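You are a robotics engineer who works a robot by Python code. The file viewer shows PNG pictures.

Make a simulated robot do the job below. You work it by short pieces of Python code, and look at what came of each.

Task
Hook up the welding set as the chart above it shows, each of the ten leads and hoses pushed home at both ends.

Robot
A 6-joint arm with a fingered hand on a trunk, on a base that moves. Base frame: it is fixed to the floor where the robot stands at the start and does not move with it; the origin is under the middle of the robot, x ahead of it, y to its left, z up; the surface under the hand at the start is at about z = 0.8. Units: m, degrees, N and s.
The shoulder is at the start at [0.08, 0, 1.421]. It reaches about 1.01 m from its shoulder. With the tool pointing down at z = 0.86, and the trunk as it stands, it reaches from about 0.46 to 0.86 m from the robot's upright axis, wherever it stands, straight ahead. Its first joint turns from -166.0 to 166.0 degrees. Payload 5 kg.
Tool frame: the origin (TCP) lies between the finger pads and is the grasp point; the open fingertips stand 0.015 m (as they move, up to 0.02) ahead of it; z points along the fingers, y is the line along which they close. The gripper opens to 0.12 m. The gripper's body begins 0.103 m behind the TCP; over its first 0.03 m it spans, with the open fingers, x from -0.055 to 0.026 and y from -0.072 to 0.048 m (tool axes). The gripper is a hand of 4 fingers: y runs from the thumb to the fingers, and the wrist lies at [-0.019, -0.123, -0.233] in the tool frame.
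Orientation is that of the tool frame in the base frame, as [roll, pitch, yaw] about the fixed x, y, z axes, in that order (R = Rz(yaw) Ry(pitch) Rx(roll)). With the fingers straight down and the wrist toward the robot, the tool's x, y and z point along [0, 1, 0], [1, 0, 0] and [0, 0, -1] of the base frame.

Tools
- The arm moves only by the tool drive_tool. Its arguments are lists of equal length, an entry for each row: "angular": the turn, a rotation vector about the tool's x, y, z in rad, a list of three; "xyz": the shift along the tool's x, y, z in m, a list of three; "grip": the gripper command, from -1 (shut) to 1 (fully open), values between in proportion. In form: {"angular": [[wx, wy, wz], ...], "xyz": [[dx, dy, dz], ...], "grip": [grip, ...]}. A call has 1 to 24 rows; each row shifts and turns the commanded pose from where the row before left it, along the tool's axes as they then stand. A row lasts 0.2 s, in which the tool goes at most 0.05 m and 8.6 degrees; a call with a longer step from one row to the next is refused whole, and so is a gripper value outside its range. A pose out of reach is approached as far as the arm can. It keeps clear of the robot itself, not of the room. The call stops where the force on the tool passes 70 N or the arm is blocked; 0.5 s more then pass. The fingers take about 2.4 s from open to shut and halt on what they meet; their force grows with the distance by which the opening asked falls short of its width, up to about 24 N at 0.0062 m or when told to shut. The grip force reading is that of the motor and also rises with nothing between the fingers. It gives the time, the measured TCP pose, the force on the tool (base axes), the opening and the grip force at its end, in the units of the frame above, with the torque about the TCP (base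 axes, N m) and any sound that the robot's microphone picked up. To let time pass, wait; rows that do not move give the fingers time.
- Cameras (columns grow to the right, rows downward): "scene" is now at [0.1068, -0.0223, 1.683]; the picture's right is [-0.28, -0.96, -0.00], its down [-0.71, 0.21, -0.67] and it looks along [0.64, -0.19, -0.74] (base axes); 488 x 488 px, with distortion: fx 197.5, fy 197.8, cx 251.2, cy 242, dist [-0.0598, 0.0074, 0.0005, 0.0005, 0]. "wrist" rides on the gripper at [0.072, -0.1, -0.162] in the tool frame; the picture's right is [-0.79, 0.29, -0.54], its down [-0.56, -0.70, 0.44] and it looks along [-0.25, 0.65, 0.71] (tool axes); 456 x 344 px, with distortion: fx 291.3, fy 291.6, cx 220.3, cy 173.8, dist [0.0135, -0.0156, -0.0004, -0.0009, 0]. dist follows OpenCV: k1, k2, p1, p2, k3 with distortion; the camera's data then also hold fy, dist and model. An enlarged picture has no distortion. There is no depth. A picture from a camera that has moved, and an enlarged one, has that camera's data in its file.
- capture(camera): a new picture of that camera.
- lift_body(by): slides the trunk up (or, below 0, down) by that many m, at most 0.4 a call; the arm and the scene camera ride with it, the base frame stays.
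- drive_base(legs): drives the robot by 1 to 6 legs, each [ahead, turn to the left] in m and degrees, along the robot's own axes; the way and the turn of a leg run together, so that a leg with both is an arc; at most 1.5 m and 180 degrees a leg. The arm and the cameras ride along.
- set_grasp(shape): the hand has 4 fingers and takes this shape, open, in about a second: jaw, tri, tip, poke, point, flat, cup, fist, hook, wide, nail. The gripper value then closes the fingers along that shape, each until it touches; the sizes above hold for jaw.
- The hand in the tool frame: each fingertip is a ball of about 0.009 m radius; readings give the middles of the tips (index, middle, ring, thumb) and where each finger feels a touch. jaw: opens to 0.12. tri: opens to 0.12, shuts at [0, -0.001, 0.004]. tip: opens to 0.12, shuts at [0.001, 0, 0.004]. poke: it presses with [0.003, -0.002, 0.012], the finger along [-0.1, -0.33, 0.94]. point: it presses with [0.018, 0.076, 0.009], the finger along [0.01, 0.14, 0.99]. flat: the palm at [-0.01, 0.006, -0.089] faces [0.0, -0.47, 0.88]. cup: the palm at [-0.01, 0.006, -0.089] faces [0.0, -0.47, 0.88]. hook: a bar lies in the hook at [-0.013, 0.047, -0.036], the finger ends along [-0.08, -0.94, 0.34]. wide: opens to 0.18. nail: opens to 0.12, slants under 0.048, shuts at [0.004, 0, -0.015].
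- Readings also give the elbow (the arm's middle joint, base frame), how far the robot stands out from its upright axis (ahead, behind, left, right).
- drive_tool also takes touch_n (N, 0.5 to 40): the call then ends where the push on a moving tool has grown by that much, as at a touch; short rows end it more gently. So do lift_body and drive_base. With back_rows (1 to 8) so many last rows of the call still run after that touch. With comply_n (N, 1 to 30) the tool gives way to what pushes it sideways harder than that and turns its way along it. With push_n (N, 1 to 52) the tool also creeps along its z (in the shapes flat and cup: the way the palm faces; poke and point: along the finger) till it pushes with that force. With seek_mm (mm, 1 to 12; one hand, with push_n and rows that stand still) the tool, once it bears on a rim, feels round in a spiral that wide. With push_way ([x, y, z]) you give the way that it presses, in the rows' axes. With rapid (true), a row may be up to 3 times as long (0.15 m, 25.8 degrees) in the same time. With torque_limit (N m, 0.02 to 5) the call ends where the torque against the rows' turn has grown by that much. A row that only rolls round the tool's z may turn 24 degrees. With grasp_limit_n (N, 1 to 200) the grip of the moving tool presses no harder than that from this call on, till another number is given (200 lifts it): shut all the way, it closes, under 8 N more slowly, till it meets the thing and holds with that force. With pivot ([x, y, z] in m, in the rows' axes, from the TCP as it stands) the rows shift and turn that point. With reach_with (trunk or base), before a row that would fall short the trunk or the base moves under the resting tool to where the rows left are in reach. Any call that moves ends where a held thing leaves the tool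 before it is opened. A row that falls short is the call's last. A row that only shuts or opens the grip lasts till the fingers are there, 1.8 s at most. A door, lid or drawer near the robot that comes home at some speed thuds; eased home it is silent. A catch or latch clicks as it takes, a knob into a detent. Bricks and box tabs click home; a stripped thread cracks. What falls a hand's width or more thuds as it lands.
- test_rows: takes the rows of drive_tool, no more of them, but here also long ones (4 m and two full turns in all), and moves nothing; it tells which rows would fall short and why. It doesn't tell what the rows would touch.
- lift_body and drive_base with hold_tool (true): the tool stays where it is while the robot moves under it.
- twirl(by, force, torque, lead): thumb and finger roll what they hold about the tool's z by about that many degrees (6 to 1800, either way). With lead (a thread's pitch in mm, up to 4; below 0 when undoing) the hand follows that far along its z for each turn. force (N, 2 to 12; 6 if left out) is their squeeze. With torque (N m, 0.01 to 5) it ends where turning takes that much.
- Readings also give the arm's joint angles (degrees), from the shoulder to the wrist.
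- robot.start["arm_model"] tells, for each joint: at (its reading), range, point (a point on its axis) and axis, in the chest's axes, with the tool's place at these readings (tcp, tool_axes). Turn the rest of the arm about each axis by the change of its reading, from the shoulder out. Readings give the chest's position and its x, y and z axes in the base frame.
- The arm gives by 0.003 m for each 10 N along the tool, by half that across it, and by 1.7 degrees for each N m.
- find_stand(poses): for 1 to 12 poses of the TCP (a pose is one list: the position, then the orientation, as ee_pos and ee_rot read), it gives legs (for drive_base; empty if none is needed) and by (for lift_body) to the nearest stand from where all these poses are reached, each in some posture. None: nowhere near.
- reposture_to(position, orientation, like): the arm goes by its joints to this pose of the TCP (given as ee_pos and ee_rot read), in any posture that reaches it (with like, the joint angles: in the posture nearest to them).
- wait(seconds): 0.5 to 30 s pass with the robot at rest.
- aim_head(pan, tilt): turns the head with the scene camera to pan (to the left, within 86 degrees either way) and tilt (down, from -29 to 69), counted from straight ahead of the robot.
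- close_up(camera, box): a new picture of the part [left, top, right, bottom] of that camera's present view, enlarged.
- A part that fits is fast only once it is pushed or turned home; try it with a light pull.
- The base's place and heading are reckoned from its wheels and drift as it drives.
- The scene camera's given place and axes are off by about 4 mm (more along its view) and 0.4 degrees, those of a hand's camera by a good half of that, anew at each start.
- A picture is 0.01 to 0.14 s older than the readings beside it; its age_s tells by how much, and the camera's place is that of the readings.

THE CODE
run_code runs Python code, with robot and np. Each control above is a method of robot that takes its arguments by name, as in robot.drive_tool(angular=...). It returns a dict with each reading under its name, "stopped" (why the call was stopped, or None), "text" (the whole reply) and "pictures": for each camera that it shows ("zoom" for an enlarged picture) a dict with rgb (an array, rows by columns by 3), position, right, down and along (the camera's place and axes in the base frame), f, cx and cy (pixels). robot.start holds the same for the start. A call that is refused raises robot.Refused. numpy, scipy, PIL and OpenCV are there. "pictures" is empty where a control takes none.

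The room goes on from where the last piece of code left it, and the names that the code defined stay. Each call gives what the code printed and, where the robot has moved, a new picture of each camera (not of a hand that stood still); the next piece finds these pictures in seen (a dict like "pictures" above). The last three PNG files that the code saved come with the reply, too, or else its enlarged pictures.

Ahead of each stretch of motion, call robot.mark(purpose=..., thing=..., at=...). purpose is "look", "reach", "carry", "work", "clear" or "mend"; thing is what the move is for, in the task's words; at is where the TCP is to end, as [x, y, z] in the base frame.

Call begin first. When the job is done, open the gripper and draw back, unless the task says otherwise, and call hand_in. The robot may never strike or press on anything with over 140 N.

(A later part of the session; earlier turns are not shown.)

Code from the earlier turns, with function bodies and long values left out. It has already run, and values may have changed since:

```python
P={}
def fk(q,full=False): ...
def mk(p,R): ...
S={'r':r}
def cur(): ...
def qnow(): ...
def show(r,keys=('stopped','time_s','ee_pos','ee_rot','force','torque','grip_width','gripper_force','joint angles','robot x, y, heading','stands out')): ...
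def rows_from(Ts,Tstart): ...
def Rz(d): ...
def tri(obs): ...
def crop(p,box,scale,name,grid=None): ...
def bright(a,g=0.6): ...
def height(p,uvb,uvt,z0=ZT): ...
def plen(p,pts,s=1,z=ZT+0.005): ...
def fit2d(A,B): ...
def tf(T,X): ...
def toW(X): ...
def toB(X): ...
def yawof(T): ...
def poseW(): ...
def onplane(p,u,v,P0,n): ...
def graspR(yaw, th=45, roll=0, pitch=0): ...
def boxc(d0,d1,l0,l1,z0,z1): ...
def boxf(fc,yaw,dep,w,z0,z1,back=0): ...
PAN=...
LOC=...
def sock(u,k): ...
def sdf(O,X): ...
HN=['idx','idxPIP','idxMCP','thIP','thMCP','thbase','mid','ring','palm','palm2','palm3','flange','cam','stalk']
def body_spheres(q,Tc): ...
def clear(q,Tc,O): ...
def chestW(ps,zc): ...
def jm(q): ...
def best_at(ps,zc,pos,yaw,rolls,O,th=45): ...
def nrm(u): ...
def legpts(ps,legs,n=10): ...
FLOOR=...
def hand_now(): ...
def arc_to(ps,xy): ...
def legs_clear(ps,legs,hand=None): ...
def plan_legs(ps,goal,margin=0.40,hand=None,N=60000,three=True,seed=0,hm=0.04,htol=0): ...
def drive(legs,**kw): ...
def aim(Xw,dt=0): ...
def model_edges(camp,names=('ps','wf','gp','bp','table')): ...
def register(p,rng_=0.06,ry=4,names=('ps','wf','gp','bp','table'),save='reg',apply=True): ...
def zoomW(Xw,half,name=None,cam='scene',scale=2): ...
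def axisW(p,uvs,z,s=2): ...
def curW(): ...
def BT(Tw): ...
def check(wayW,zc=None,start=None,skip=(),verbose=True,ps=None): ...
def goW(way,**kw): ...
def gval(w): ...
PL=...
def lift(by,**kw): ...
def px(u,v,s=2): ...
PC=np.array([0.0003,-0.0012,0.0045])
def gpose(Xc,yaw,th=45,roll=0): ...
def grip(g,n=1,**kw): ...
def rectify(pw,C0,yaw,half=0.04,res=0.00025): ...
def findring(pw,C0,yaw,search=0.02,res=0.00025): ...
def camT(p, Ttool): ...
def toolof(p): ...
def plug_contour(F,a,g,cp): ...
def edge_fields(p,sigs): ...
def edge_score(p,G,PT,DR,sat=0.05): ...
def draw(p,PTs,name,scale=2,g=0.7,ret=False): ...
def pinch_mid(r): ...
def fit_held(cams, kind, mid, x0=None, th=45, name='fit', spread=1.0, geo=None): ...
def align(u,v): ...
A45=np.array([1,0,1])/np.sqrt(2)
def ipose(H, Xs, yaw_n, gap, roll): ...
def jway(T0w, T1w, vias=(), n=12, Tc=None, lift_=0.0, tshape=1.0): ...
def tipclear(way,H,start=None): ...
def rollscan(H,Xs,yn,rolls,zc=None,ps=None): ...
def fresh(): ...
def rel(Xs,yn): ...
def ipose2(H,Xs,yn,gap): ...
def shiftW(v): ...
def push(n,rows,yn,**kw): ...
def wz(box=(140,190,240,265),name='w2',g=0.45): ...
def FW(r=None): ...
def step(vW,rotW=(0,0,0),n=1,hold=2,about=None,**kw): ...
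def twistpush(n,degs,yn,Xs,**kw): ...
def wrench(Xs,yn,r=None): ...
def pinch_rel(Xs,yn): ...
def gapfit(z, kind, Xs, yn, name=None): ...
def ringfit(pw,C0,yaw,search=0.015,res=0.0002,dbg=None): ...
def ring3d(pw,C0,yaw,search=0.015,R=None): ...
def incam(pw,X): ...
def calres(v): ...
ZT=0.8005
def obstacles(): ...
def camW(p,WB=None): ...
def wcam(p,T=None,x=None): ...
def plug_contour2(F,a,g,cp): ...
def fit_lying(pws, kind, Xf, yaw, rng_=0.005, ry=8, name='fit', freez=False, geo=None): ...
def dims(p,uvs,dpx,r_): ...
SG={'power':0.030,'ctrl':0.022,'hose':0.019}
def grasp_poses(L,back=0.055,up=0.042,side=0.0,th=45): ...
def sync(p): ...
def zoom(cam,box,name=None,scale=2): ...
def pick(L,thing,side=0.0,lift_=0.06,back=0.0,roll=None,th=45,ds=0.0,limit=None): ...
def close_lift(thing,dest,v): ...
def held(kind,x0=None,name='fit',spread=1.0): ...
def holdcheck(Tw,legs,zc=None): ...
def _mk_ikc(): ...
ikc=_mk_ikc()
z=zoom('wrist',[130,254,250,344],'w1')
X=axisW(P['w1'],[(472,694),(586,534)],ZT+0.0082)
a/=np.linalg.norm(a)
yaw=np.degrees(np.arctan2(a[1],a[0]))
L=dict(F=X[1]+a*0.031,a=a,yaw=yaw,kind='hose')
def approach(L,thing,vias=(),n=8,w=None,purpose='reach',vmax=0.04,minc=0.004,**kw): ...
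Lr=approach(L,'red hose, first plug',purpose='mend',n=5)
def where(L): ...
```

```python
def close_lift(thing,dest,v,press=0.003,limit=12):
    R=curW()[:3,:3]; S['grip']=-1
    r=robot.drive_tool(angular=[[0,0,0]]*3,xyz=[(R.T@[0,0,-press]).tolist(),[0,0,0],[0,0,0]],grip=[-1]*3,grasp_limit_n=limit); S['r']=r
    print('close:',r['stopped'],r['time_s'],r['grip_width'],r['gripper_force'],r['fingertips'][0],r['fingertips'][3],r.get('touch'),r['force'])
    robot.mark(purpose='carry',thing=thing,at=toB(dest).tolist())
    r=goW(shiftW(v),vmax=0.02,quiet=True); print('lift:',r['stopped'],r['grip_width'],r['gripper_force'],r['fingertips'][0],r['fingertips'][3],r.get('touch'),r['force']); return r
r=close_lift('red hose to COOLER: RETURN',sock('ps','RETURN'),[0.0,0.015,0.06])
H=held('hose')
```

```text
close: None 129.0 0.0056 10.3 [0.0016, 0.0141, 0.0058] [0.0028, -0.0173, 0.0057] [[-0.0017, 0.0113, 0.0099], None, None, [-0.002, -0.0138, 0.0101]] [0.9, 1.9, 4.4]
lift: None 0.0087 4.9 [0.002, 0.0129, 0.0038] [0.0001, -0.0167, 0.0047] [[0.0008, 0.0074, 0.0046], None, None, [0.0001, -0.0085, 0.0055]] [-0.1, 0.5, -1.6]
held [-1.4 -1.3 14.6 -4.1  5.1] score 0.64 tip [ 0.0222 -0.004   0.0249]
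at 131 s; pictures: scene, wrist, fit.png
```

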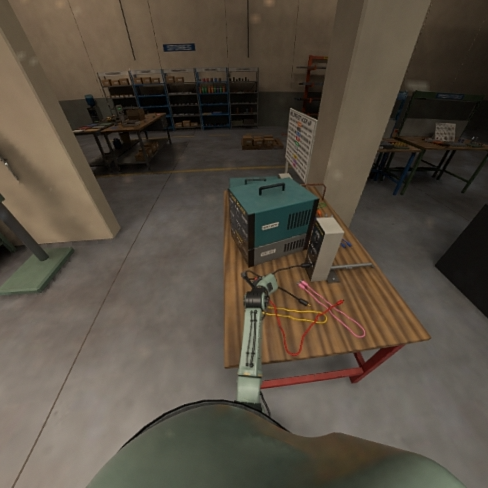

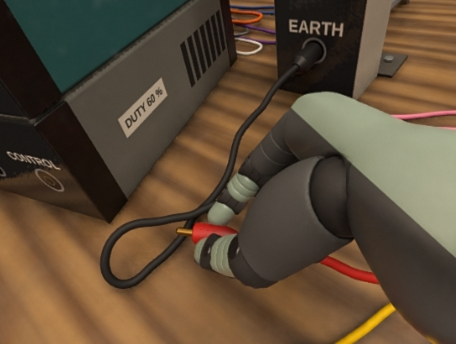

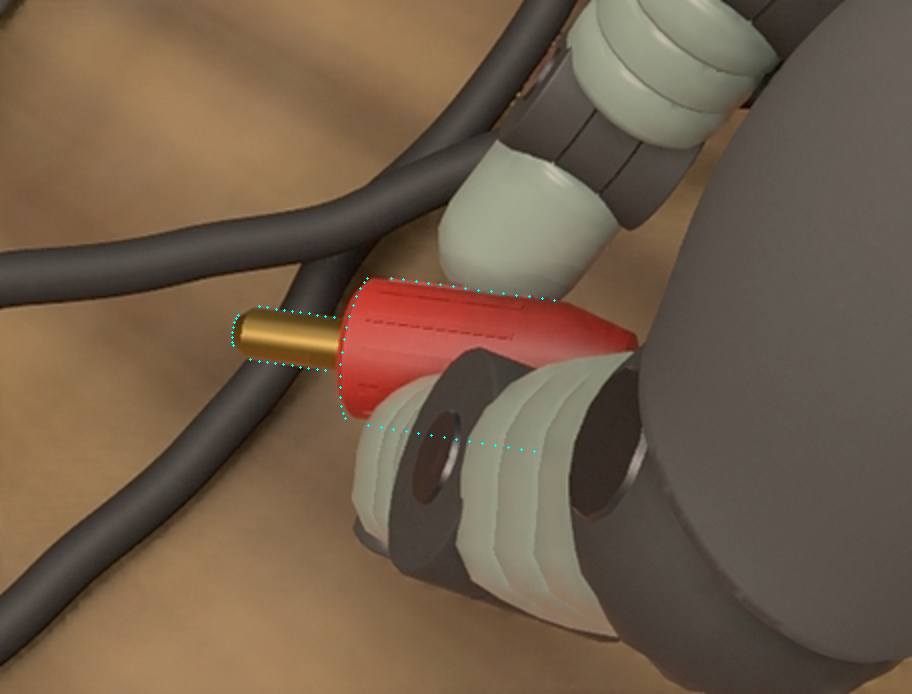

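```python
Th=mk([0.735,-0.32,0.93],graspR(-115,45,0))
legs=[[0,75.5],[0.92,-97],[0.46,-20]]
print(legpts(poseW(),legs,1)); holdcheck(Th,legs)
way=jway(curW(),Th,n=4); ck=check(way)
if ck[0]>5:
    r=goW(way,vmax=0.03); print(r['fingertips'][0],r['fingertips'][3],r.get('touch'))
```

```text
[[   0.8128    0.3896    8.1751]
 [   1.4334   -0.1372  -88.8249]
 [   1.3632   -0.5894 -108.8249]]
[  0.81   0.39 -52.22] [ 31.  24.  82. -54. -90. 128.] m 25 c 0.127 ('table', 'ring')
[  0.81   0.39 -37.12] [ 48.  26.  79. -53. -88. 128.] m 27 c 0.127 ('table', 'ring')
[  0.81   0.39 -22.02] [ 64.  29.  75. -53. -86. 129.] m 29 c 0.127 ('table', 'ring')
[ 0.81  0.39 -6.92] [ 80.  32.  69. -53. -84. 131.] m 31 c 0.127 ('table', 'ring')
[0.81 0.39 8.18] [ 95.  36.  63. -53. -83. 133.] m 32 c 0.127 ('table', 'ring')
[  1.     0.38 -11.22] [ 94.  34.  67. -47. -70. 120.] m 45 c 0.127 ('table', 'ring')
[  1.17   0.32 -30.62] [ 92.  31.  72. -37. -60. 104.] m 55 c 0.127 ('table', 'ring')
[  1.31   0.2  -50.02] [ 91.  27.  78. -21. -53.  84.] m 57 c 0.127 ('table', 'ring')
[  1.4    0.04 -69.42] [ 91.  24.  84.  -1. -52.  60.] m 51 c 0.127 ('table', 'ring')
[  1.43  -0.14 -88.82] [ 92.  21.  88.  19. -56.  37.] m 47 c 0.128 ('table', 'ring')
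[  1.43  -0.23 -92.82] [ 98.  21.  88.  28. -60.  27.] m 47 c 0.128 ('table', 'ring')
[  1.42  -0.32 -96.82] [104.  23.  85.  35. -64.  17.] m 50 c 0.128 ('table', 'ring')
[   1.41   -0.41 -100.82] [110.  26.  80.  42. -68.   8.] m 47 c 0.128 ('table', 'ring')
[   1.39   -0.5  -104.82] [115.  30.  72.  47. -72.  -1.] m 43 c 0.128 ('table', 'ring')
[   1.36   -0.59 -108.82] [119.  37.  62.  51. -75. -10.] m 40 c 0.128 ('table', 'ring')
floor clearance 0.38959721925880875
joint margin 23 [ 14.  23.  85. -54. -92. 129.] clear 0.072 ('table', 'ring') max step 6 end q [ 14.  23.  85. -54. -92. 129.]
stopped: None | time_s: 132.9 | ee_pos: [1.2412, 0.1413, 0.932] | ee_rot: [179.9, -45.0, -136.8] | force: [-0.3, -0.5, -0.1] | torque: [0.0, 0.01, -0.01] | grip_width: 0.0078 | gripper_force: 7.4 | joint angles: [14.1, 22.7, 0.0, 85.5, -54.5, -92.2, 128.5] | robot x, y, heading: [1.5791, 0.7682, -89.4] | stands out: [0.674, 0.296, 0.338, 0.367]
  err mm [0.8828 1.4375 2.    ] deg 0.22
[0.0029, 0.0064, 0.0034] [0.0033, -0.01, 0.0025] None
at 133 s; pictures: scene, wrist
```

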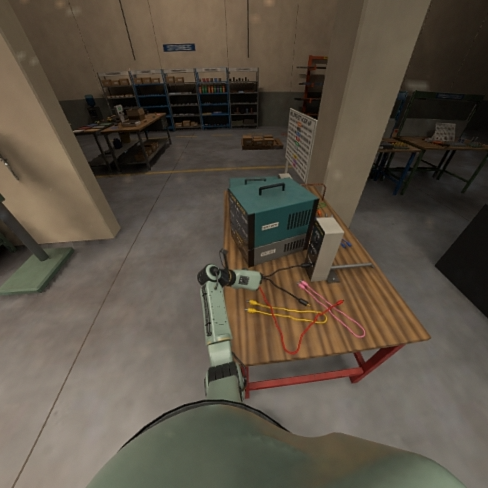

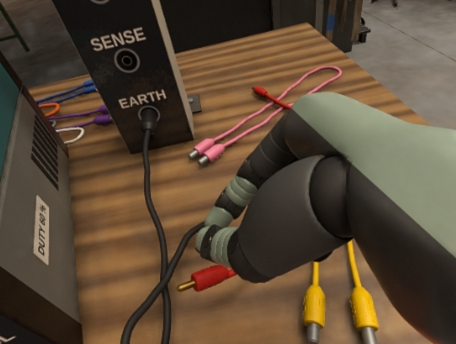

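```python
z=zoom('wrist',[150,230,280,328],'w1',scale=0)
X=axisW(seen['wrist'],[(196,280),(229,271)],ZT+0.0082,s=1); a=(X[0]-X[1]); a/=np.linalg.norm(a)
Lr=fit_lying([camW(z)],'hose',X[0],np.degrees(np.arctan2(a[1],a[0])),rng_=0.007,ry=10,name=None)
robot.mark(purpose='mend',thing='red hose: take it from the front',at=S['r']['ee_pos'])
r=drive(legs,hold_tool=True); show(r)
r=aim([0.72,-0.55,0.92])
```

```text
lying F [ 0.7063 -0.3539  0.8087] yaw -69.5 shift [ 4.6  8.5 17.6] score 0.19
stopped: stopped in leg 1: the held thing left the tool; the commanded pose is now the measured one | time_s: 134.8 | ee_pos: [1.2411, 0.1411, 0.9318] | force: [-1.0, -0.6, -0.6] | robot x, y, heading: [1.5791, 0.7682, -89.4]
  W [  0.8128   0.3896 -67.3249]
stopped: stopped in leg 1: the held thing left the tool; the commanded pose is now the measured one | time_s: 134.8 | ee_pos: [1.2411, 0.1411, 0.9318] | ee_rot: [-179.8, -45.0, -136.9] | force: [-1.0, -0.6, -0.6] | torque: [-0.03, -0.01, 0.0] | grip_width: 0.0001 | gripper_force: 7.4 | joint angles: [14.1, 22.7, 0.0, 85.5, -54.4, -92.2, 128.4] | robot x, y, heading: [1.5791, 0.7682, -89.4] | stands out: [0.674, 0.296, 0.338, 0.366]
at 136 s; pictures: scene, wrist, 195_zoom.png
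```

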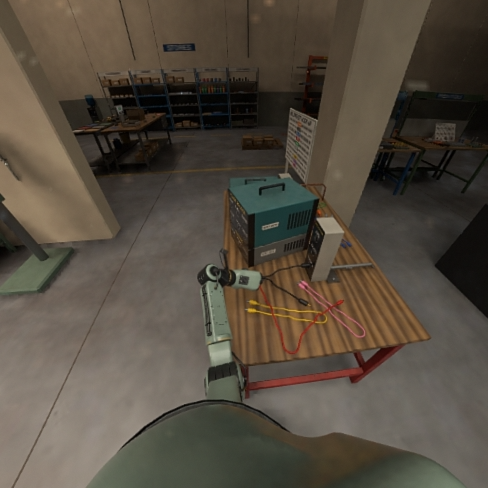

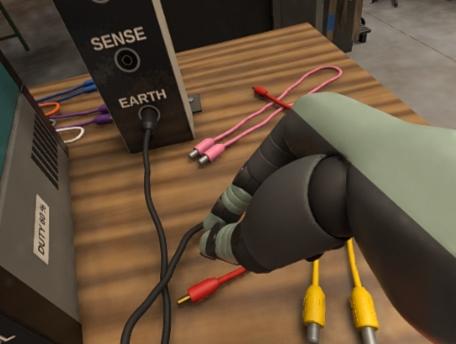

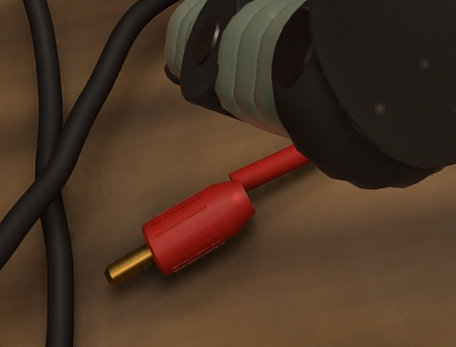

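```python
z=zoom('wrist',[150,230,280,328],'w1',scale=0)
X=axisW(z,[(156,253),(243,199)],ZT+0.0082,s=1); a=(X[0]-X[1]); a/=np.linalg.norm(a)
Lr=fit_lying([camW(z)],'hose',X[0],np.degrees(np.arctan2(a[1],a[0])),rng_=0.004,ry=6,name=None)
r=grip(gval(0.03))
r=drive(legs,hold_tool=True); show(r)
r=aim([0.72,-0.55,0.92])
```

```text
lying F [ 0.7214 -0.3683  0.8087] yaw -72.7 shift [-3.5 -2.5 -3.5] score 0.41
stopped: None | time_s: 137.8 | ee_pos: [1.2411, 0.1411, 0.9317] | force: [0.3, 0.3, -0.5] | grip_width: 0.0297 | gripper_force: 0.1 | fingertips: [[0.0003, 0.0252, 0.0051], [-0.0113, -0.0044, -0.0552], [-0.0333, -0.0084, -0.0653], [0.0, -0.0266, 0.0038]] | touch: None
stopped: None | time_s: 175.9 | ee_pos: [1.241, 0.1512, 0.9319] | force: [0.3, -1.0, -0.1] | robot x, y, heading: [1.6905, -0.334, -131.4]
  W [   1.3303   -0.5899 -109.3249]
stopped: None | time_s: 175.9 | ee_pos: [1.241, 0.1512, 0.9319] | ee_rot: [-179.7, -45.0, -137.5] | force: [0.3, -1.0, -0.1] | torque: [-0.01, 0.0, 0.0] | grip_width: 0.0297 | gripper_force: 0.0 | joint angles: [120.9, 35.3, 0.0, 64.3, 51.6, -78.3, -10.4] | robot x, y, heading: [1.6905, -0.334, -131.4] | stands out: [0.296, 0.299, 0.338, 0.715]
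at 177 s; pictures: scene, wrist, 199_zoom.png
```

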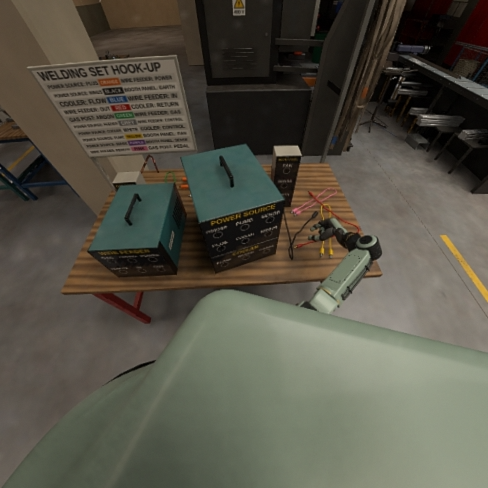

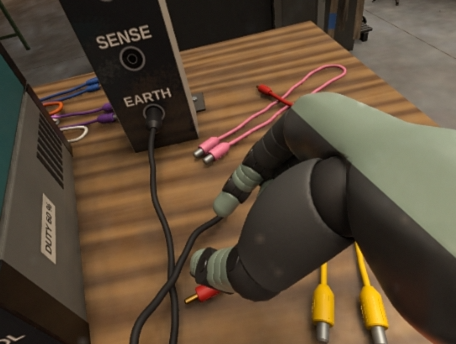

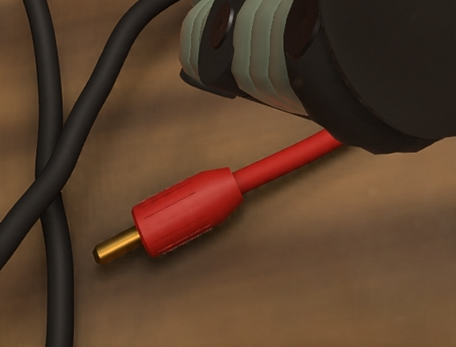

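```python
z=zoomW([0.65,-0.7,0.95],150); register(z,rng_=0.05,ry=3); print(poseW())
def scan(u,keys=None,half=45,apply=False):
    C0=np.mean([sock(u,k) for k in LOC[u]],0); z=zoomW(C0,half,'s_'+u,scale=0); pw=camW(z); out={}
    for k in (keys or LOC[u]):
        o=ringfit(pw,sock(u,k),PAN[u]['yaw'],0.012)
        if o and o['n']>35:
            d=Rz(-PAN[u]['yaw'])@(o['X']-sock(u,k)); out[k]=d; print(u,k,'side %.1f up %.1f'%(d[1]*1000,d[2]*1000),'rad %.2f'%(o['rad']*1000),o['n'])
    return out
_=scan('ps',half=55); _=scan('wf',half=55); _=scan('bp',half=40)
z=zoomW([0.62,-0.3,0.81],45,'s1')
```

```text
register [ 0.0085 -0.0184  0.2907] score 0.725
[   1.3387   -0.6078 -109.0343]
ps FEEDER side 1.6 up -3.0 rad 15.86 90
ps FUME side 2.5 up -2.3 rad 15.85 90
ps SENSE side 2.9 up -1.6 rad 15.88 90
ps PLUS side 1.7 up -3.6 rad 15.85 90
ps COOLER side 2.5 up -2.8 rad 15.81 90
ps MINUS side 2.9 up -1.9 rad 15.85 87
ps FLOW side 1.7 up -4.5 rad 15.85 89
ps RETURN side 2.6 up -3.4 rad 15.81 88
ps CONTROL side 3.0 up -2.4 rad 15.88 87
wf GAS side -2.4 up -1.7 rad 15.80 86
wf CONTROL side -1.8 up -2.6 rad 15.80 88
wf POWER side -1.4 up -3.4 rad 15.90 86
wf REMOTE side -2.4 up -2.5 rad 15.79 80
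wf IN side -1.8 up -3.5 rad 15.83 87
wf OUT side -1.3 up -4.4 rad 15.92 82
bp FAN side -2.5 up 0.5 rad 15.83 90
bp SENSE side -2.4 up 0.4 rad 15.82 90
at 177 s; pictures: reg.png, s1.png
```

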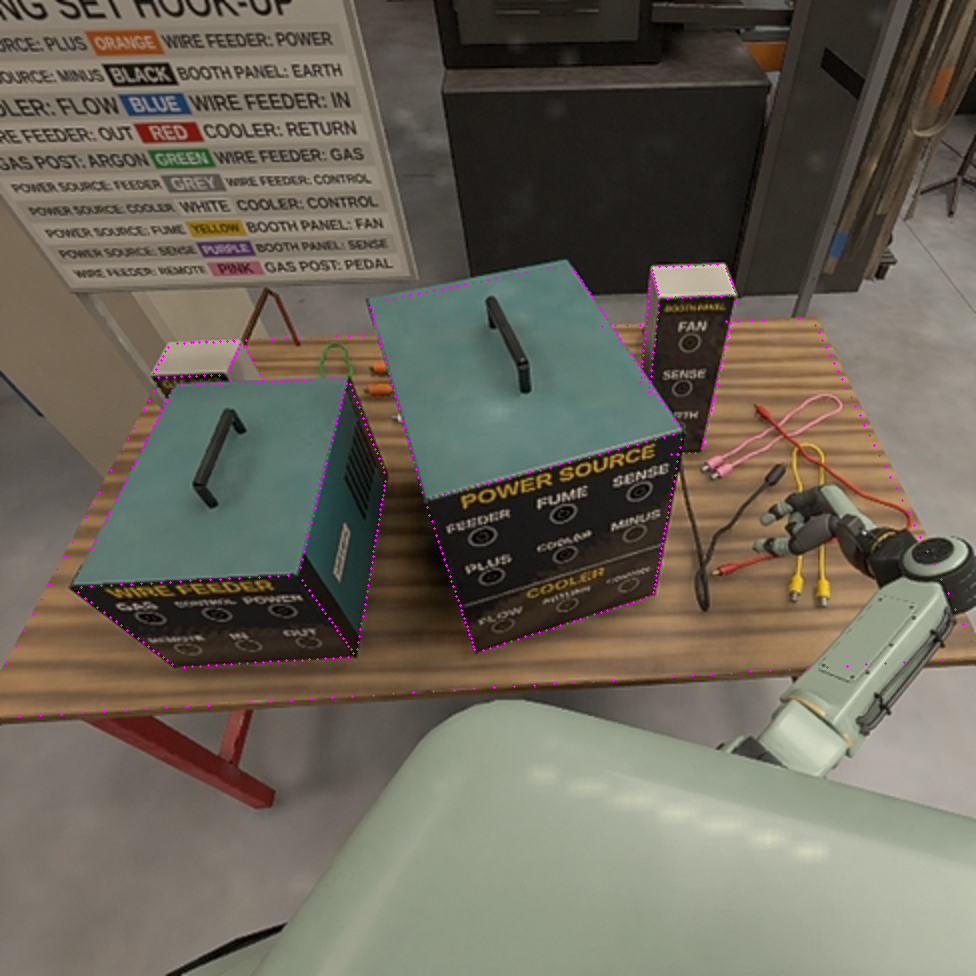

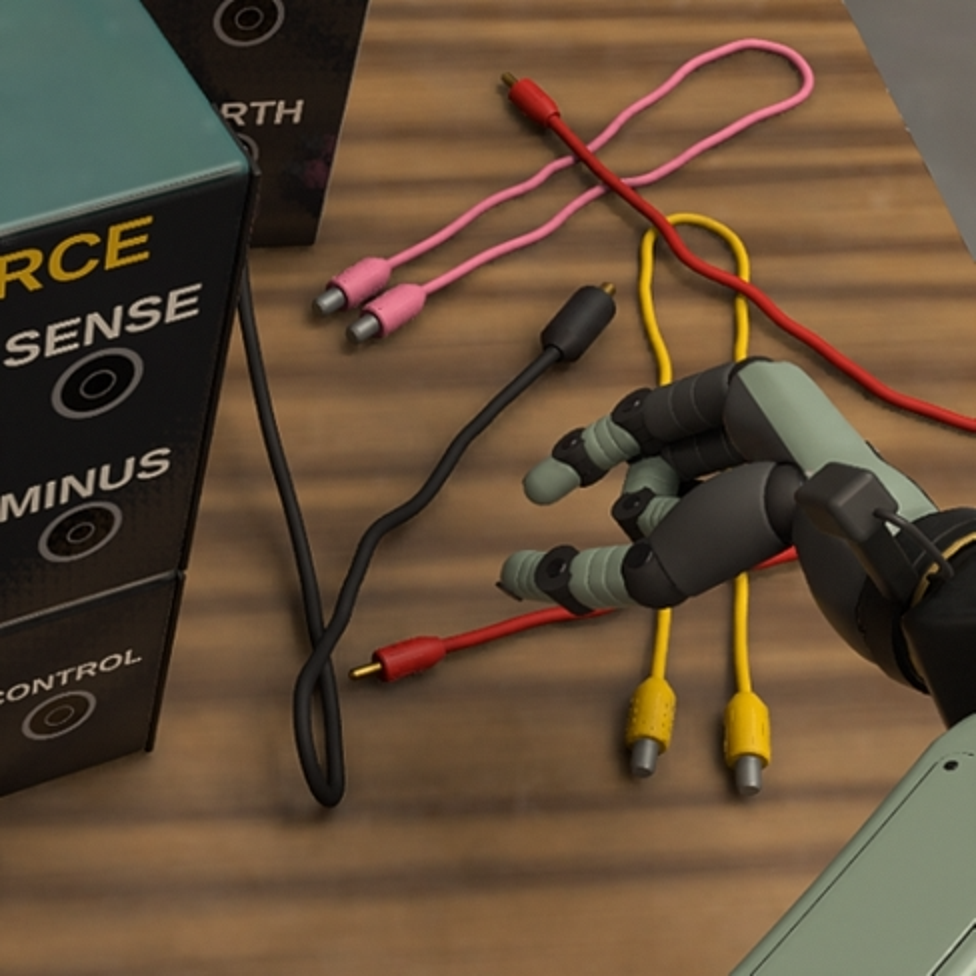

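```python
def click(p,uvF,uvR,kind,s=2,z=None,fit=True,name=None):
    X=axisW(p,[uvF,uvR],(ZT if z is None else z)+PL[kind]['r'],s=s); a=(X[0]-X[1]); a/=np.linalg.norm(a); yaw=np.degrees(np.arctan2(a[1],a[0]))
    return fit_lying([camW(p)],kind,X[0],yaw,rng_=0.003,ry=6,name=name) if fit else dict(F=X[0],a=a,yaw=yaw,kind=kind)
L=click(P['s1'],(381,665),(445,646),'hose')
G,Tp=grasp_poses(L)
for zc in (1.375,1.42,1.46): check([Tp,G],zc=zc,start=Tp)
Hn=dict(tip=np.array([0.0225,-0.002,0.0255]),a=A45,kind='hose')
for zc in (1.375,1.45): rollscan(Hn,sock('ps','RETURN'),16.5,(0,20,40),zc)
```

```text
lying F [ 0.7222 -0.371   0.8087] yaw -71.5 shift [ 1.2 -1.4  3.4] score 0.66
unreachable at [ 0.6996 -0.3073  0.8514]
unreachable at [ 0.6996 -0.3073  0.8514]
unreachable at [ 0.6996 -0.3073  0.8514]
0 q [ 73. -18. 121. -29. -54.  94.] m 14 c 0.059 table ring || q [ 70. -12. 116. -31. -57.  96.] m 19 c 0.020 ps idx
20 q [ 85. -14. 123.  -2. -66.  82.] m 12 c 0.048 table ring || q [ 80.  -8. 118.  -5. -67.  87.] m 17 c 0.020 ps idx
40 q [ 95.  -8. 119.  18. -81.  80.] m 16 c 0.033 table idx || q [ 90.  -3. 114.  15. -80.  84.] m 21 c 0.020 ps idx
0 q [ 73. -18. 108. -35. -43. 103.] m 27 c 0.059 table ring || q [ 70. -12. 103. -36. -46. 105.] m 32 c 0.020 ps idx
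20 q [ 85. -15. 111.  -3. -54.  83.] m 24 c 0.048 table ring || q [ 80.  -9. 106.  -6. -55.  88.] m 29 c 0.020 ps idx
40 q [ 95. -10. 108.  19. -69.  76.] m 27 c 0.033 table idx || q [ 90.  -5. 103.  16. -67.  81.] m 32 c 0.020 ps idx
at 177 s; pictures: none, as the robot has not moved
```

```python
for zc in (1.32,1.28,1.24):
    print(zc); check([Tp,G],zc=zc,start=Tp); rollscan(Hn,sock('ps','RETURN'),16.5,(0,),zc)
for b in (-0.1,-0.2):
    ps=legpts(poseW(),[[b,b*-100]],1)[-1]; print(ps); check([Tp,G],zc=1.375,start=Tp,ps=ps); rollscan(Hn,sock('ps','RETURN'),16.5,(0,),1.375,ps)
```

```text
1.32
unreachable at [ 0.6996 -0.3073  0.8514]
0 q [ 73. -17. 129. -26. -63.  89.] m 6 c 0.059 table ring || q [ 70. -10. 124. -28. -65.  91.] m 11 c 0.020 ps idx
1.28
unreachable at [ 0.6996 -0.3073  0.8514]
0 q [ 73. -15. 135. -25. -70.  85.] m 0 c 0.059 table ring || q [ 70.  -8. 129. -27. -71.  87.] m 6 c 0.020 ps idx
1.24
unreachable at [ 0.6996 -0.3073  0.8514]
0 q [ 73. -12. 140. -24. -77.  82.] m -5 c 0.059 table ring || q [ 70.  -5. 134. -26. -78.  83.] m 1 c 0.020 ps idx
[  1.3629  -0.5109 -99.0343]
unreachable at [ 0.6996 -0.3073  0.8514]
0 q [ 64. -11. 115. -42. -66. 111.] m 20 c 0.059 table ring || q [ 64.  -5. 109. -42. -66. 110.] m 26 c 0.020 ps idx
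[  1.37    -0.4113 -89.0343]
unreachable at [ 0.6996 -0.3073  0.8514]
0 q [ 60.  -3. 107. -48. -76. 121.] m 28 c 0.059 table ring || q [ 61.   3. 100. -48. -74. 120.] m 35 c 0.020 ps idx
at 177 s; pictures: none, as the robot has not moved
```

```python
print(Tp,tf(Tp,[-0.0194,-0.1229,-0.233]),L)
print(ikc(np.linalg.inv(chestW([1.37,-0.41,-89],1.375))@Tp))
a_,x_=rows_from([BT(Tp),BT(G)],cur()); print(robot.test_rows(angular=a_,xyz=x_,grip=[0,0])['text'])
```

```text
[[ 0.2242 -0.9484  0.2242  0.6975]
 [-0.6706 -0.3171 -0.6706 -0.3008]
 [ 0.7071  0.     -0.7071  0.8567]
 [ 0.      0.      0.      1.    ]] [ 0.7574 -0.0926  1.0077] {'F': array([ 0.7222, -0.371 ,  0.8087]), 'a': array([ 0.3171, -0.9484,  0.    ]), 'yaw': np.float64(-71.51426355872952), 'kind': 'hose'}
None
would fall short: row 1, 2 (row 1: the arm is stretched; short by 0.06 m and 29.0 degrees; no clear posture reaches the last pose from here; it does with the base -0.3 m ahead and 0.0 to the left and the trunk moved by -0.3; with reach_with the robot looks for a place from which the rows are in reach)
fingertips at the last pose, as now bent (base frame): [[1.185, 0.137, 0.812], [1.217, 0.186, 0.846], [1.223, 0.208, 0.838], [1.236, 0.135, 0.813]]
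at 177 s; pictures: scene, wrist
```

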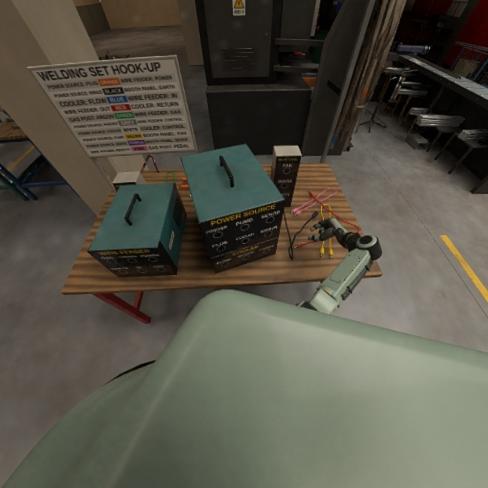

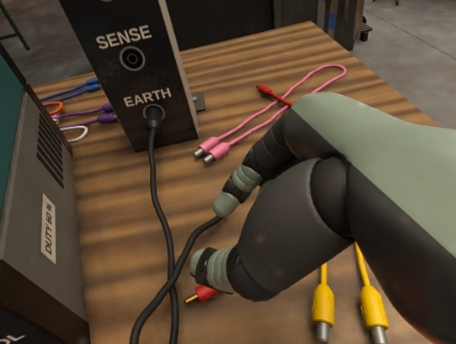

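```python
def hand_now():
    Tc=mk([0,0,S['r']['chest position'][2]],np.eye(3)); X,R=body_spheres(qnow(),Tc); i=[0,3,7,8,11,12,14,17,21]
    return np.vstack([X[i],tf(Tc@fk(qnow()),np.zeros((1,3)))]),np.r_[R[i],0.03]
def find_move(poses,zcs=None,N=6000,margin=0.36,m0=12,seed=0,hm=0.025,amax=0.8,tmax=70,j1=125,top=3,hand=True,armc=0.03):
    rng=np.random.default_rng(seed); ps0=poseW(); z0=S['r']['chest position'][2]; O=obstacles(); C_=[]
    zcs=[z0] if zcs is None else [z0]+list(zcs)
    for k in range(N):
        n=0 if k==0 else rng.choice([1,2,2]); Lg=[[rng.uniform(-amax,amax)*rng.choice([0,0.4,1,1]),rng.uniform(-tmax,tmax)*rng.choice([0.3,1])] for _ in range(n)]
        c=sum(np.hypot(a,0.4*np.radians(t))+0.15 for a,t in Lg)
        for zc in zcs: C_.append((c+abs(zc-z0)*1.5+(0.1 if zc!=z0 else 0),Lg,zc))
    C_.sort(key=lambda t:t[0]); out=[]; hn=hand_now()
    for c,Lg,zc in C_:
        ps=legpts(ps0,Lg,1)[-1] if Lg else ps0; Tc=chestW(ps,zc); Ci=np.linalg.inv(Tc); qs=[]
        for T in poses:
            q=ikc(Ci@T)
            if jm(q)<m0 or abs(q[0])>j1: break
            qs.append(q)
        else:
            if Lg:
                fc,hc=legs_clear(ps0,Lg,hn if hand else None)
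                if fc<min(margin,sdf(FLOOR,np.array([[ps0[0],ps0[1],0]])).min()-0.003) or hc<hm: continue
            if min(clear(q,Tc,O)[3][:,len(HN):].min() for q in qs)<armc: continue
            out.append(([[round(float(a),3),round(float(t),1)] for a,t in Lg],zc,ps)); print('%.2f'%c,out[-1],[q.round(0).tolist() for q in qs])
            if len(out)>=top: break
    return out
def ins_poses(kind,u,k,roll):
    Hn=dict(tip=PC+A45*(SG[kind]-0.002+PL[kind]['pin']),a=A45); return [ipose(Hn,sock(u,k),PAN[u]['yaw'],g,roll+dr) for g,dr in ((0.03,0),(-0.015,-12),(-0.015,12))]
o=find_move([Tp,G]+ins_poses('hose','ps','RETURN',15),zcs=[1.32,1.27])
```

```text
0.67 ([[-0.482, 29.4]], 1.3733, array([  1.3747,  -0.1327, -79.6229])) [[111.0, 46.0, 32.0, 58.0, -69.0, -31.0], [107.0, 42.0, 32.0, 59.0, -63.0, -33.0], [49.0, 24.0, 76.0, -43.0, -85.0, 144.0], [48.0, 34.0, 56.0, -53.0, -83.0, 146.0], [55.0, 27.0, 73.0, -32.0, -78.0, 145.0]]
0.68 ([[-0.454, 39.5]], 1.3733, array([  1.3333,  -0.1632, -69.5577])) [[124.0, 39.0, 45.0, 56.0, -74.0, -28.0], [119.0, 35.0, 45.0, 57.0, -69.0, -28.0], [58.0, 18.0, 85.0, -43.0, -88.0, 142.0], [58.0, 27.0, 68.0, -53.0, -86.0, 142.0], [65.0, 21.0, 83.0, -32.0, -81.0, 143.0]]
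0.69 ([[-0.5, 27.9]], 1.3733, array([  1.3826,  -0.115 , -81.1501])) [[108.0, 47.0, 30.0, 58.0, -67.0, -31.0], [103.0, 44.0, 28.0, 60.0, -61.0, -34.0], [47.0, 27.0, 72.0, -43.0, -84.0, 146.0], [46.0, 38.0, 49.0, -53.0, -81.0, 149.0], [52.0, 30.0, 69.0, -33.0, -77.0, 146.0]]
at 177 s; pictures: none, as the robot has not moved
```

```python
def reg(Xw=(0.65,-0.6,0.95),half=150,rng_=0.03,ry=2,save=None,**kw):
    z=zoomW(Xw,half); x=register(z,rng_=rng_,ry=ry,save=save,**kw); print('  at',poseW()); return x
robot.mark(purpose='mend',thing='red hose, first plug',at=toB(G[:3,3]).tolist())
r=drive([[-0.47,33]])
r=aim([0.72,-0.5,0.92]); reg()
z=zoomW(L['F'],40,'s1',scale=0); L=fit_lying([camW(z)],'hose',L['F'],L['yaw'],rng_=0.005,name=None)
Lr=approach(L,'red hose, first plug',purpose='mend',n=5)
```

```text
stopped: None | time_s: 180.3 | ee_pos: [1.2477, 0.2602, 0.9315] | force: [-0.2, -0.3, -0.5] | robot x, y, heading: [1.8868, 0.0813, -99.8]
  W [  1.3622  -0.1492 -77.4343]
register [0.0005 0.0039 0.3141] score 0.743
  at [  1.3623  -0.145  -77.1202]
lying F [ 0.7197 -0.3672  0.8087] yaw -76.2 shift [-2.5  3.8 -4.7] score 0.61
joint margin 30 [110.  36.  44.  57. -63. -25.] clear 0.012 ('table', 'ring') max step 4 end q [110.  36.  44.  57. -63. -25.]
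stopped: None | time_s: 182.6 | ee_pos: [1.2199, 0.1988, 0.8563] | ee_rot: [180.0, -45.3, -98.7] | force: [0.5, -0.4, -0.1] | torque: [-0.03, 0.01, -0.01] | grip_width: 0.0293 | gripper_force: 0.1 | joint angles: [115.4, 38.7, 0.0, 45.1, 55.8, -69.9, -24.5] | robot x, y, heading: [1.8868, 0.0813, -99.8] | stands out: [0.296, 0.296, 0.338, 0.733]
  err mm [ 1.36    1.0585 -0.3698] deg 0.35
lying F [ 0.7196 -0.3684  0.8087] yaw -74.0 shift [-0.1 -1.2  2.2] score 0.64
at 183 s; pictures: scene, wrist, fit.png
```

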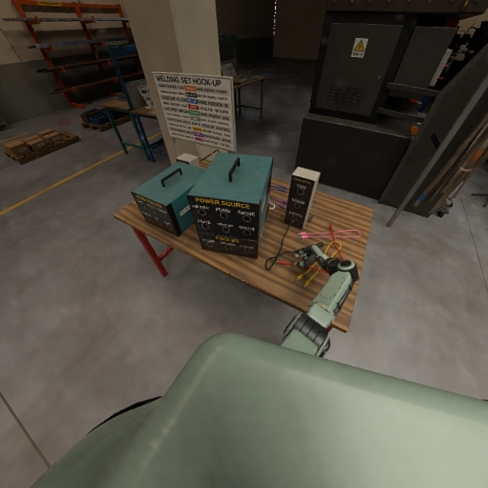

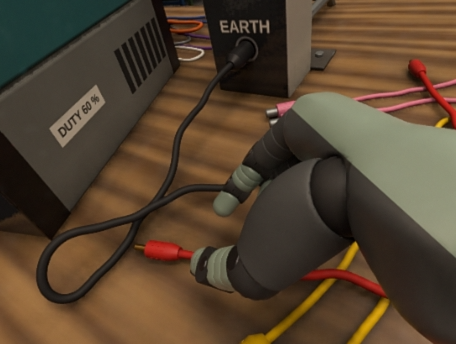

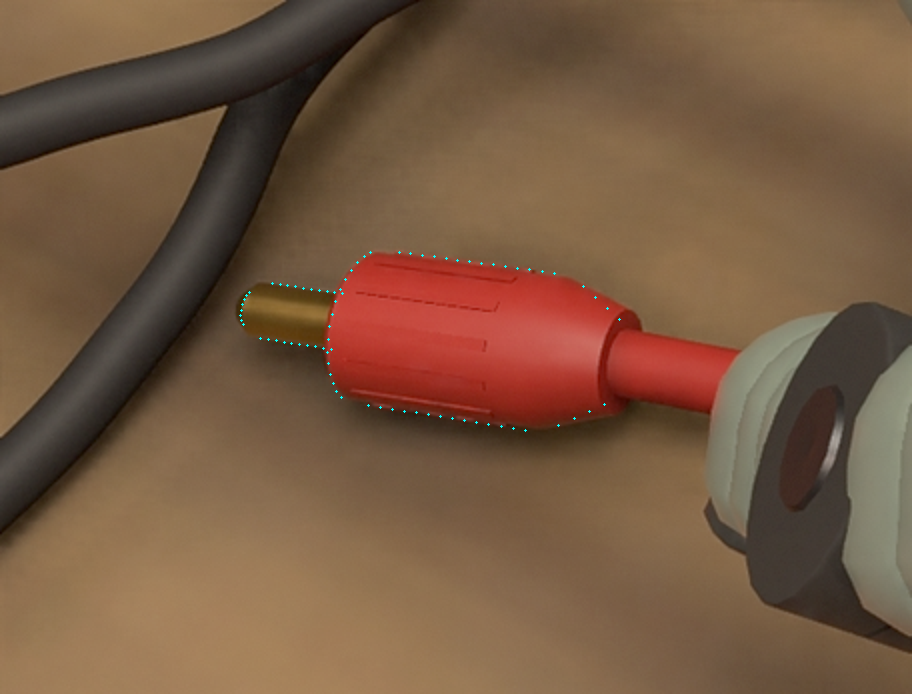

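```python
G=pick(Lr,'red hose, first plug',roll=2)
robot.mark(purpose='mend',thing='red hose, first plug',at=S['r']['ee_pos'])
r=close_lift('red hose to COOLER: RETURN',sock('ps','RETURN'),[0.0,0.0,0.022],press=0.002,limit=16)
H=held('hose')
for i in range(2):
    r=robot.wait(seconds=1.0); S['r']=r; print(r['time_s'],r['grip_width'],r['gripper_force'],r['fingertips'][0],r['fingertips'][3],r.get('touch')); H=held('hose',name='fit%d'%i,x0=H['x'],spread=0.4)
```

```text
down: stopped in row 3: th Pc err mm [-0.1 -1.3  1.3] touch [[-0.0064, 0.0252, 0.0141], None, None, None]
close: None 186.5 0.0061 11.4 [0.003, 0.0136, 0.0061] [0.0006, -0.0185, 0.0047] [[-0.0019, 0.0125, 0.0113], None, None, [-0.0029, -0.0127, 0.0096]] [0.1, 0.0, 4.5]
lift: None 0.0106 7.8 [0.0013, 0.0136, 0.0049] [-0.0001, -0.0163, 0.004] [[0.001, 0.0054, 0.0049], None, None, [-0.001, -0.0103, 0.0046]] [0.5, -0.1, 0.7]
held [-0.4 -0.8 14.4 -3.   1.7] score 0.63 tip [ 0.0208 -0.0044  0.0255]
188.7 0.0106 7.3 [0.0013, 0.0136, 0.0049] [-0.0001, -0.0163, 0.004] [[0.0005, 0.0057, 0.0043], None, None, [-0.0013, -0.0102, 0.0051]]
held [-0.4 -0.8 14.9 -2.1  0.2] score 0.61 tip [ 0.0202 -0.0037  0.0263]
189.7 0.011 7.2 [0.0013, 0.0136, 0.0049] [0.001, -0.0168, 0.0028] [[0.0013, 0.0069, 0.0051], None, None, [-0.0009, -0.0095, 0.0055]]
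held [-0.6 -1.1 14.5 -1.1  0.5] score 0.61 tip [ 0.0205 -0.0025  0.0267]
at 190 s; pictures: scene, wrist, fit.png, fit0.png, fit1.png
```

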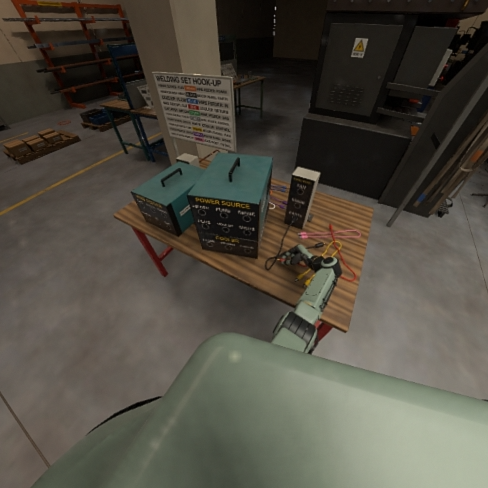

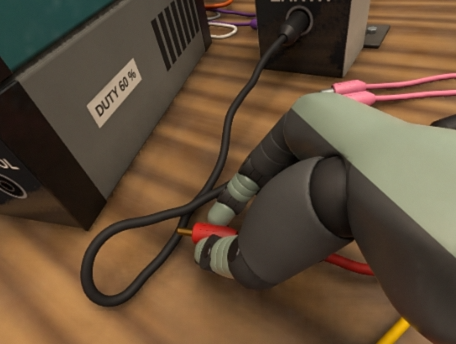

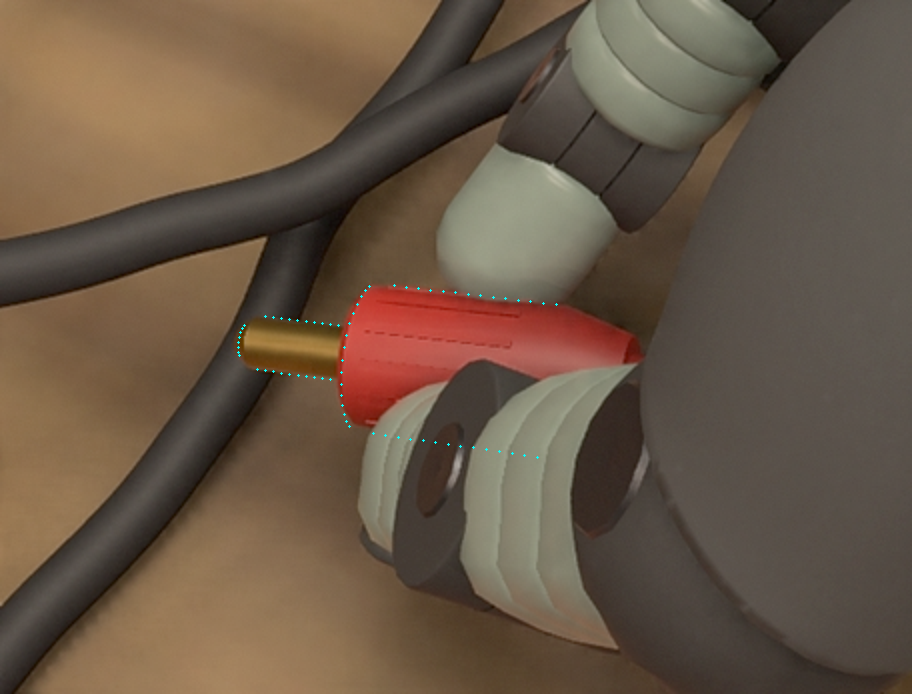

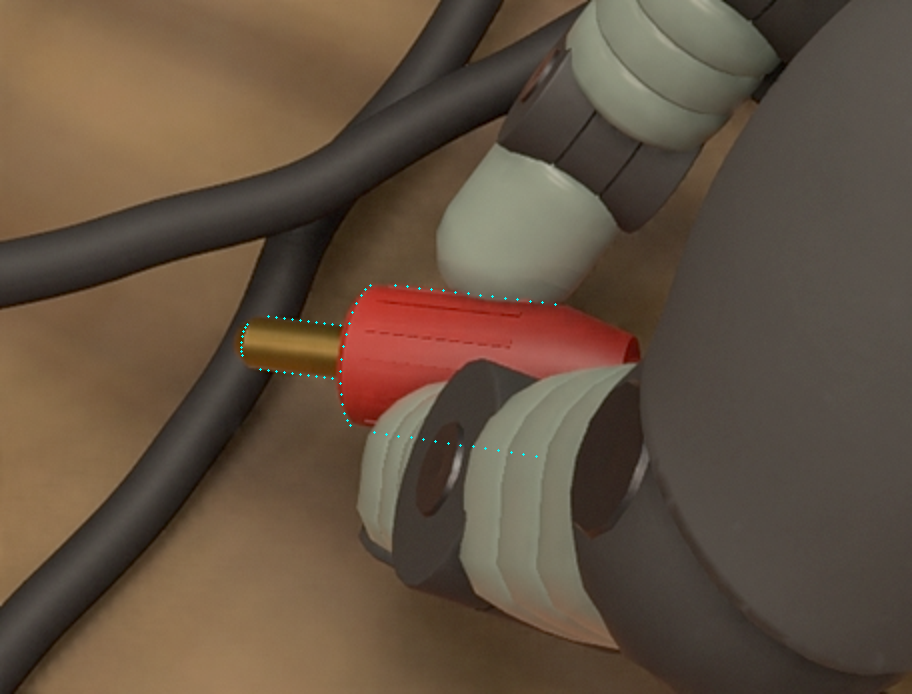

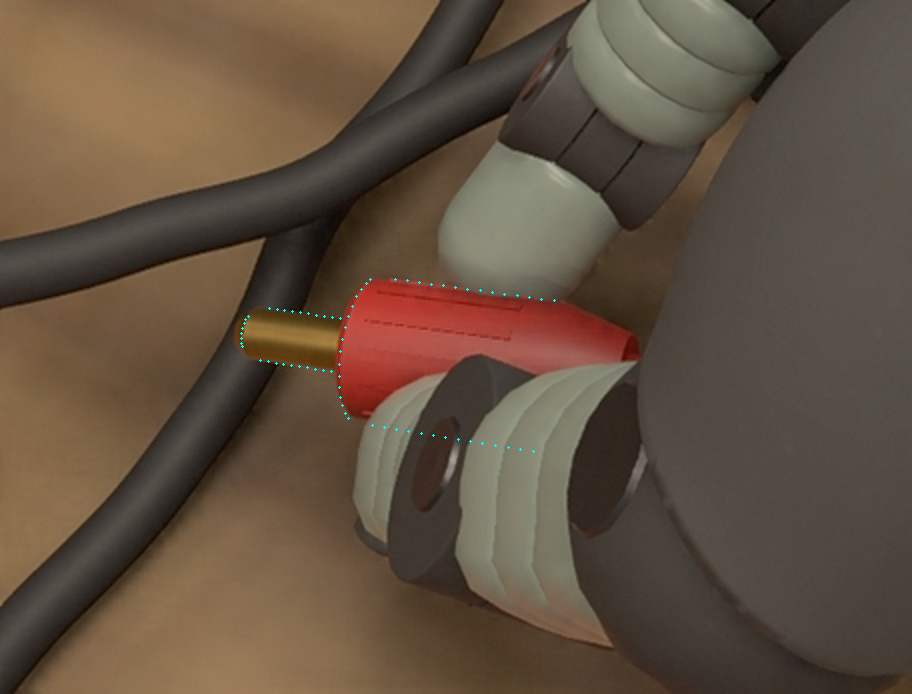

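```python
def gs(r=None):
    r=S['r'] if r is None else r; print('  grip',r['time_s'],r['grip_width'],r['gripper_force'],r['fingertips'][0],r['fingertips'][3],r.get('touch') and (r['touch'][0],r['touch'][3]))
T1=mk([0.78,-0.345,0.85],graspR(-115,45,2)); way=jway(curW(),T1,n=4); check(way); tipclear(way,H)
r=goW(way,vmax=0.02,wmax=6,grasp_limit_n=24); gs()
H=held('hose',x0=H['x'],spread=0.7)
```

```text
joint margin 37 [110.  34.  51.  52. -68. -17.] clear 0.032 ('table', 'ring') max step 9 end q [102.   6.  96.  19. -51.  37.]
tip clear 0.030 table 0 / 12
stopped: stopped in row 9: the held thing left the tool; the commanded pose is now the measured one | time_s: 192.1 | ee_pos: [1.2715, 0.1215, 0.8485] | ee_rot: [-177.6, -44.6, -138.8] | force: [-0.3, 0.8, 0.1] | torque: [-0.03, -0.03, 0.0] | grip_width: 0.0 | gripper_force: 8.0 | joint angles: [101.9, 6.1, 0.0, 95.7, 19.4, -51.0, 36.5] | robot x, y, heading: [1.8868, 0.0813, -99.8] | stands out: [0.296, 0.296, 0.338, 0.642]
  err mm [-0.9075  0.2133 -1.5   ] deg 0.75
  grip 192.1 0.0 8.0 [0.0037, 0.0079, 0.0055] [-0.0008, -0.0107, 0.0038] None
held [-2.5 -1.7 15.2 -5.4  1.6] score 0.14 tip [ 0.0224 -0.0058  0.0266]
at 192 s; pictures: scene, wrist, fit.png
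```

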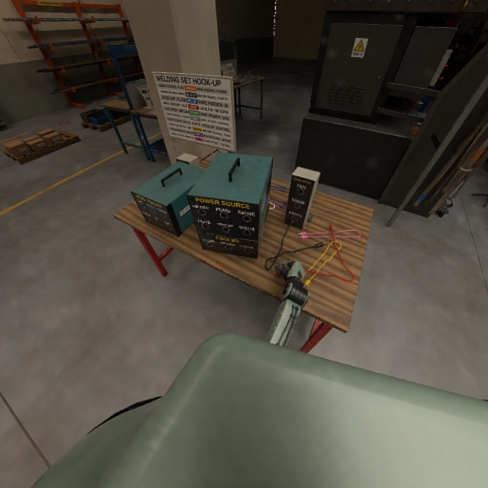

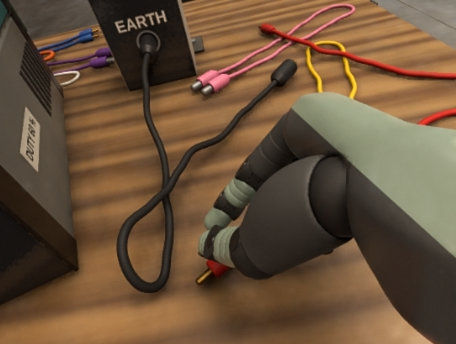

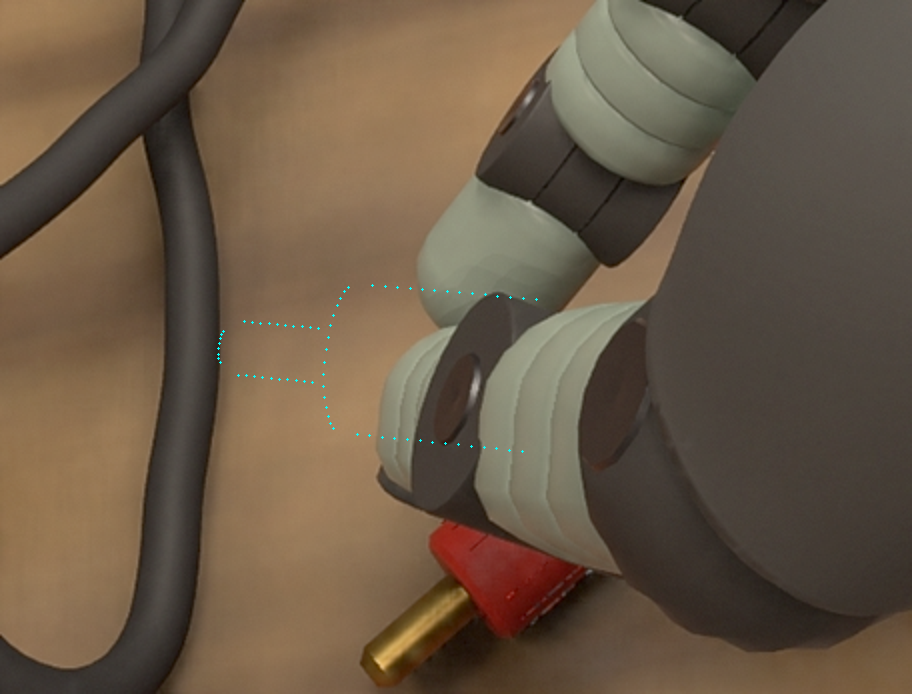

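```python
z=zoom('wrist',[170,225,270,300],'w1',scale=0)
X=axisW(seen['wrist'],[(197,281),(213,272)],ZT+0.0082,s=1); a=(X[0]-X[1]); a/=np.linalg.norm(a)
L=fit_lying([camW(z)],'hose',X[1],np.degrees(np.arctan2(a[1],a[0])),rng_=0.004,ry=10,name='fit0')
Lr=approach(L,'red hose, first plug',purpose='mend',n=4,vmax=0.03)
```

```text
lying F [ 0.7864 -0.3601  0.8087] yaw -63.4 shift [-0.7 -1.   8.1] score 0.35
joint margin 32 [116.  38.  46.  56. -82. -32.] clear 0.012 ('table', 'ring') max step 7 end q [112.  33.  49.  56. -77. -32.]
stopped: None | time_s: 194.1 | ee_pos: [1.2659, 0.178, 0.8559] | ee_rot: [-179.8, -45.2, -85.6] | force: [-0.9, 0.2, 0.4] | torque: [0.04, 0.02, 0.03] | grip_width: 0.0314 | gripper_force: 0.0 | joint angles: [116.3, 39.0, 0.0, 44.7, 56.2, -81.6, -32.6] | robot x, y, heading: [1.8868, 0.0813, -99.8] | stands out: [0.296, 0.296, 0.338, 0.703]
  err mm [-0.2933 -1.0365 -0.7698] deg 0.69
lying F [ 0.7846 -0.3593  0.8087] yaw -58.3 shift [-1.7  0.8  5.1] score 0.68
at 194 s; pictures: scene, wrist, fit0.png, fit.png
```

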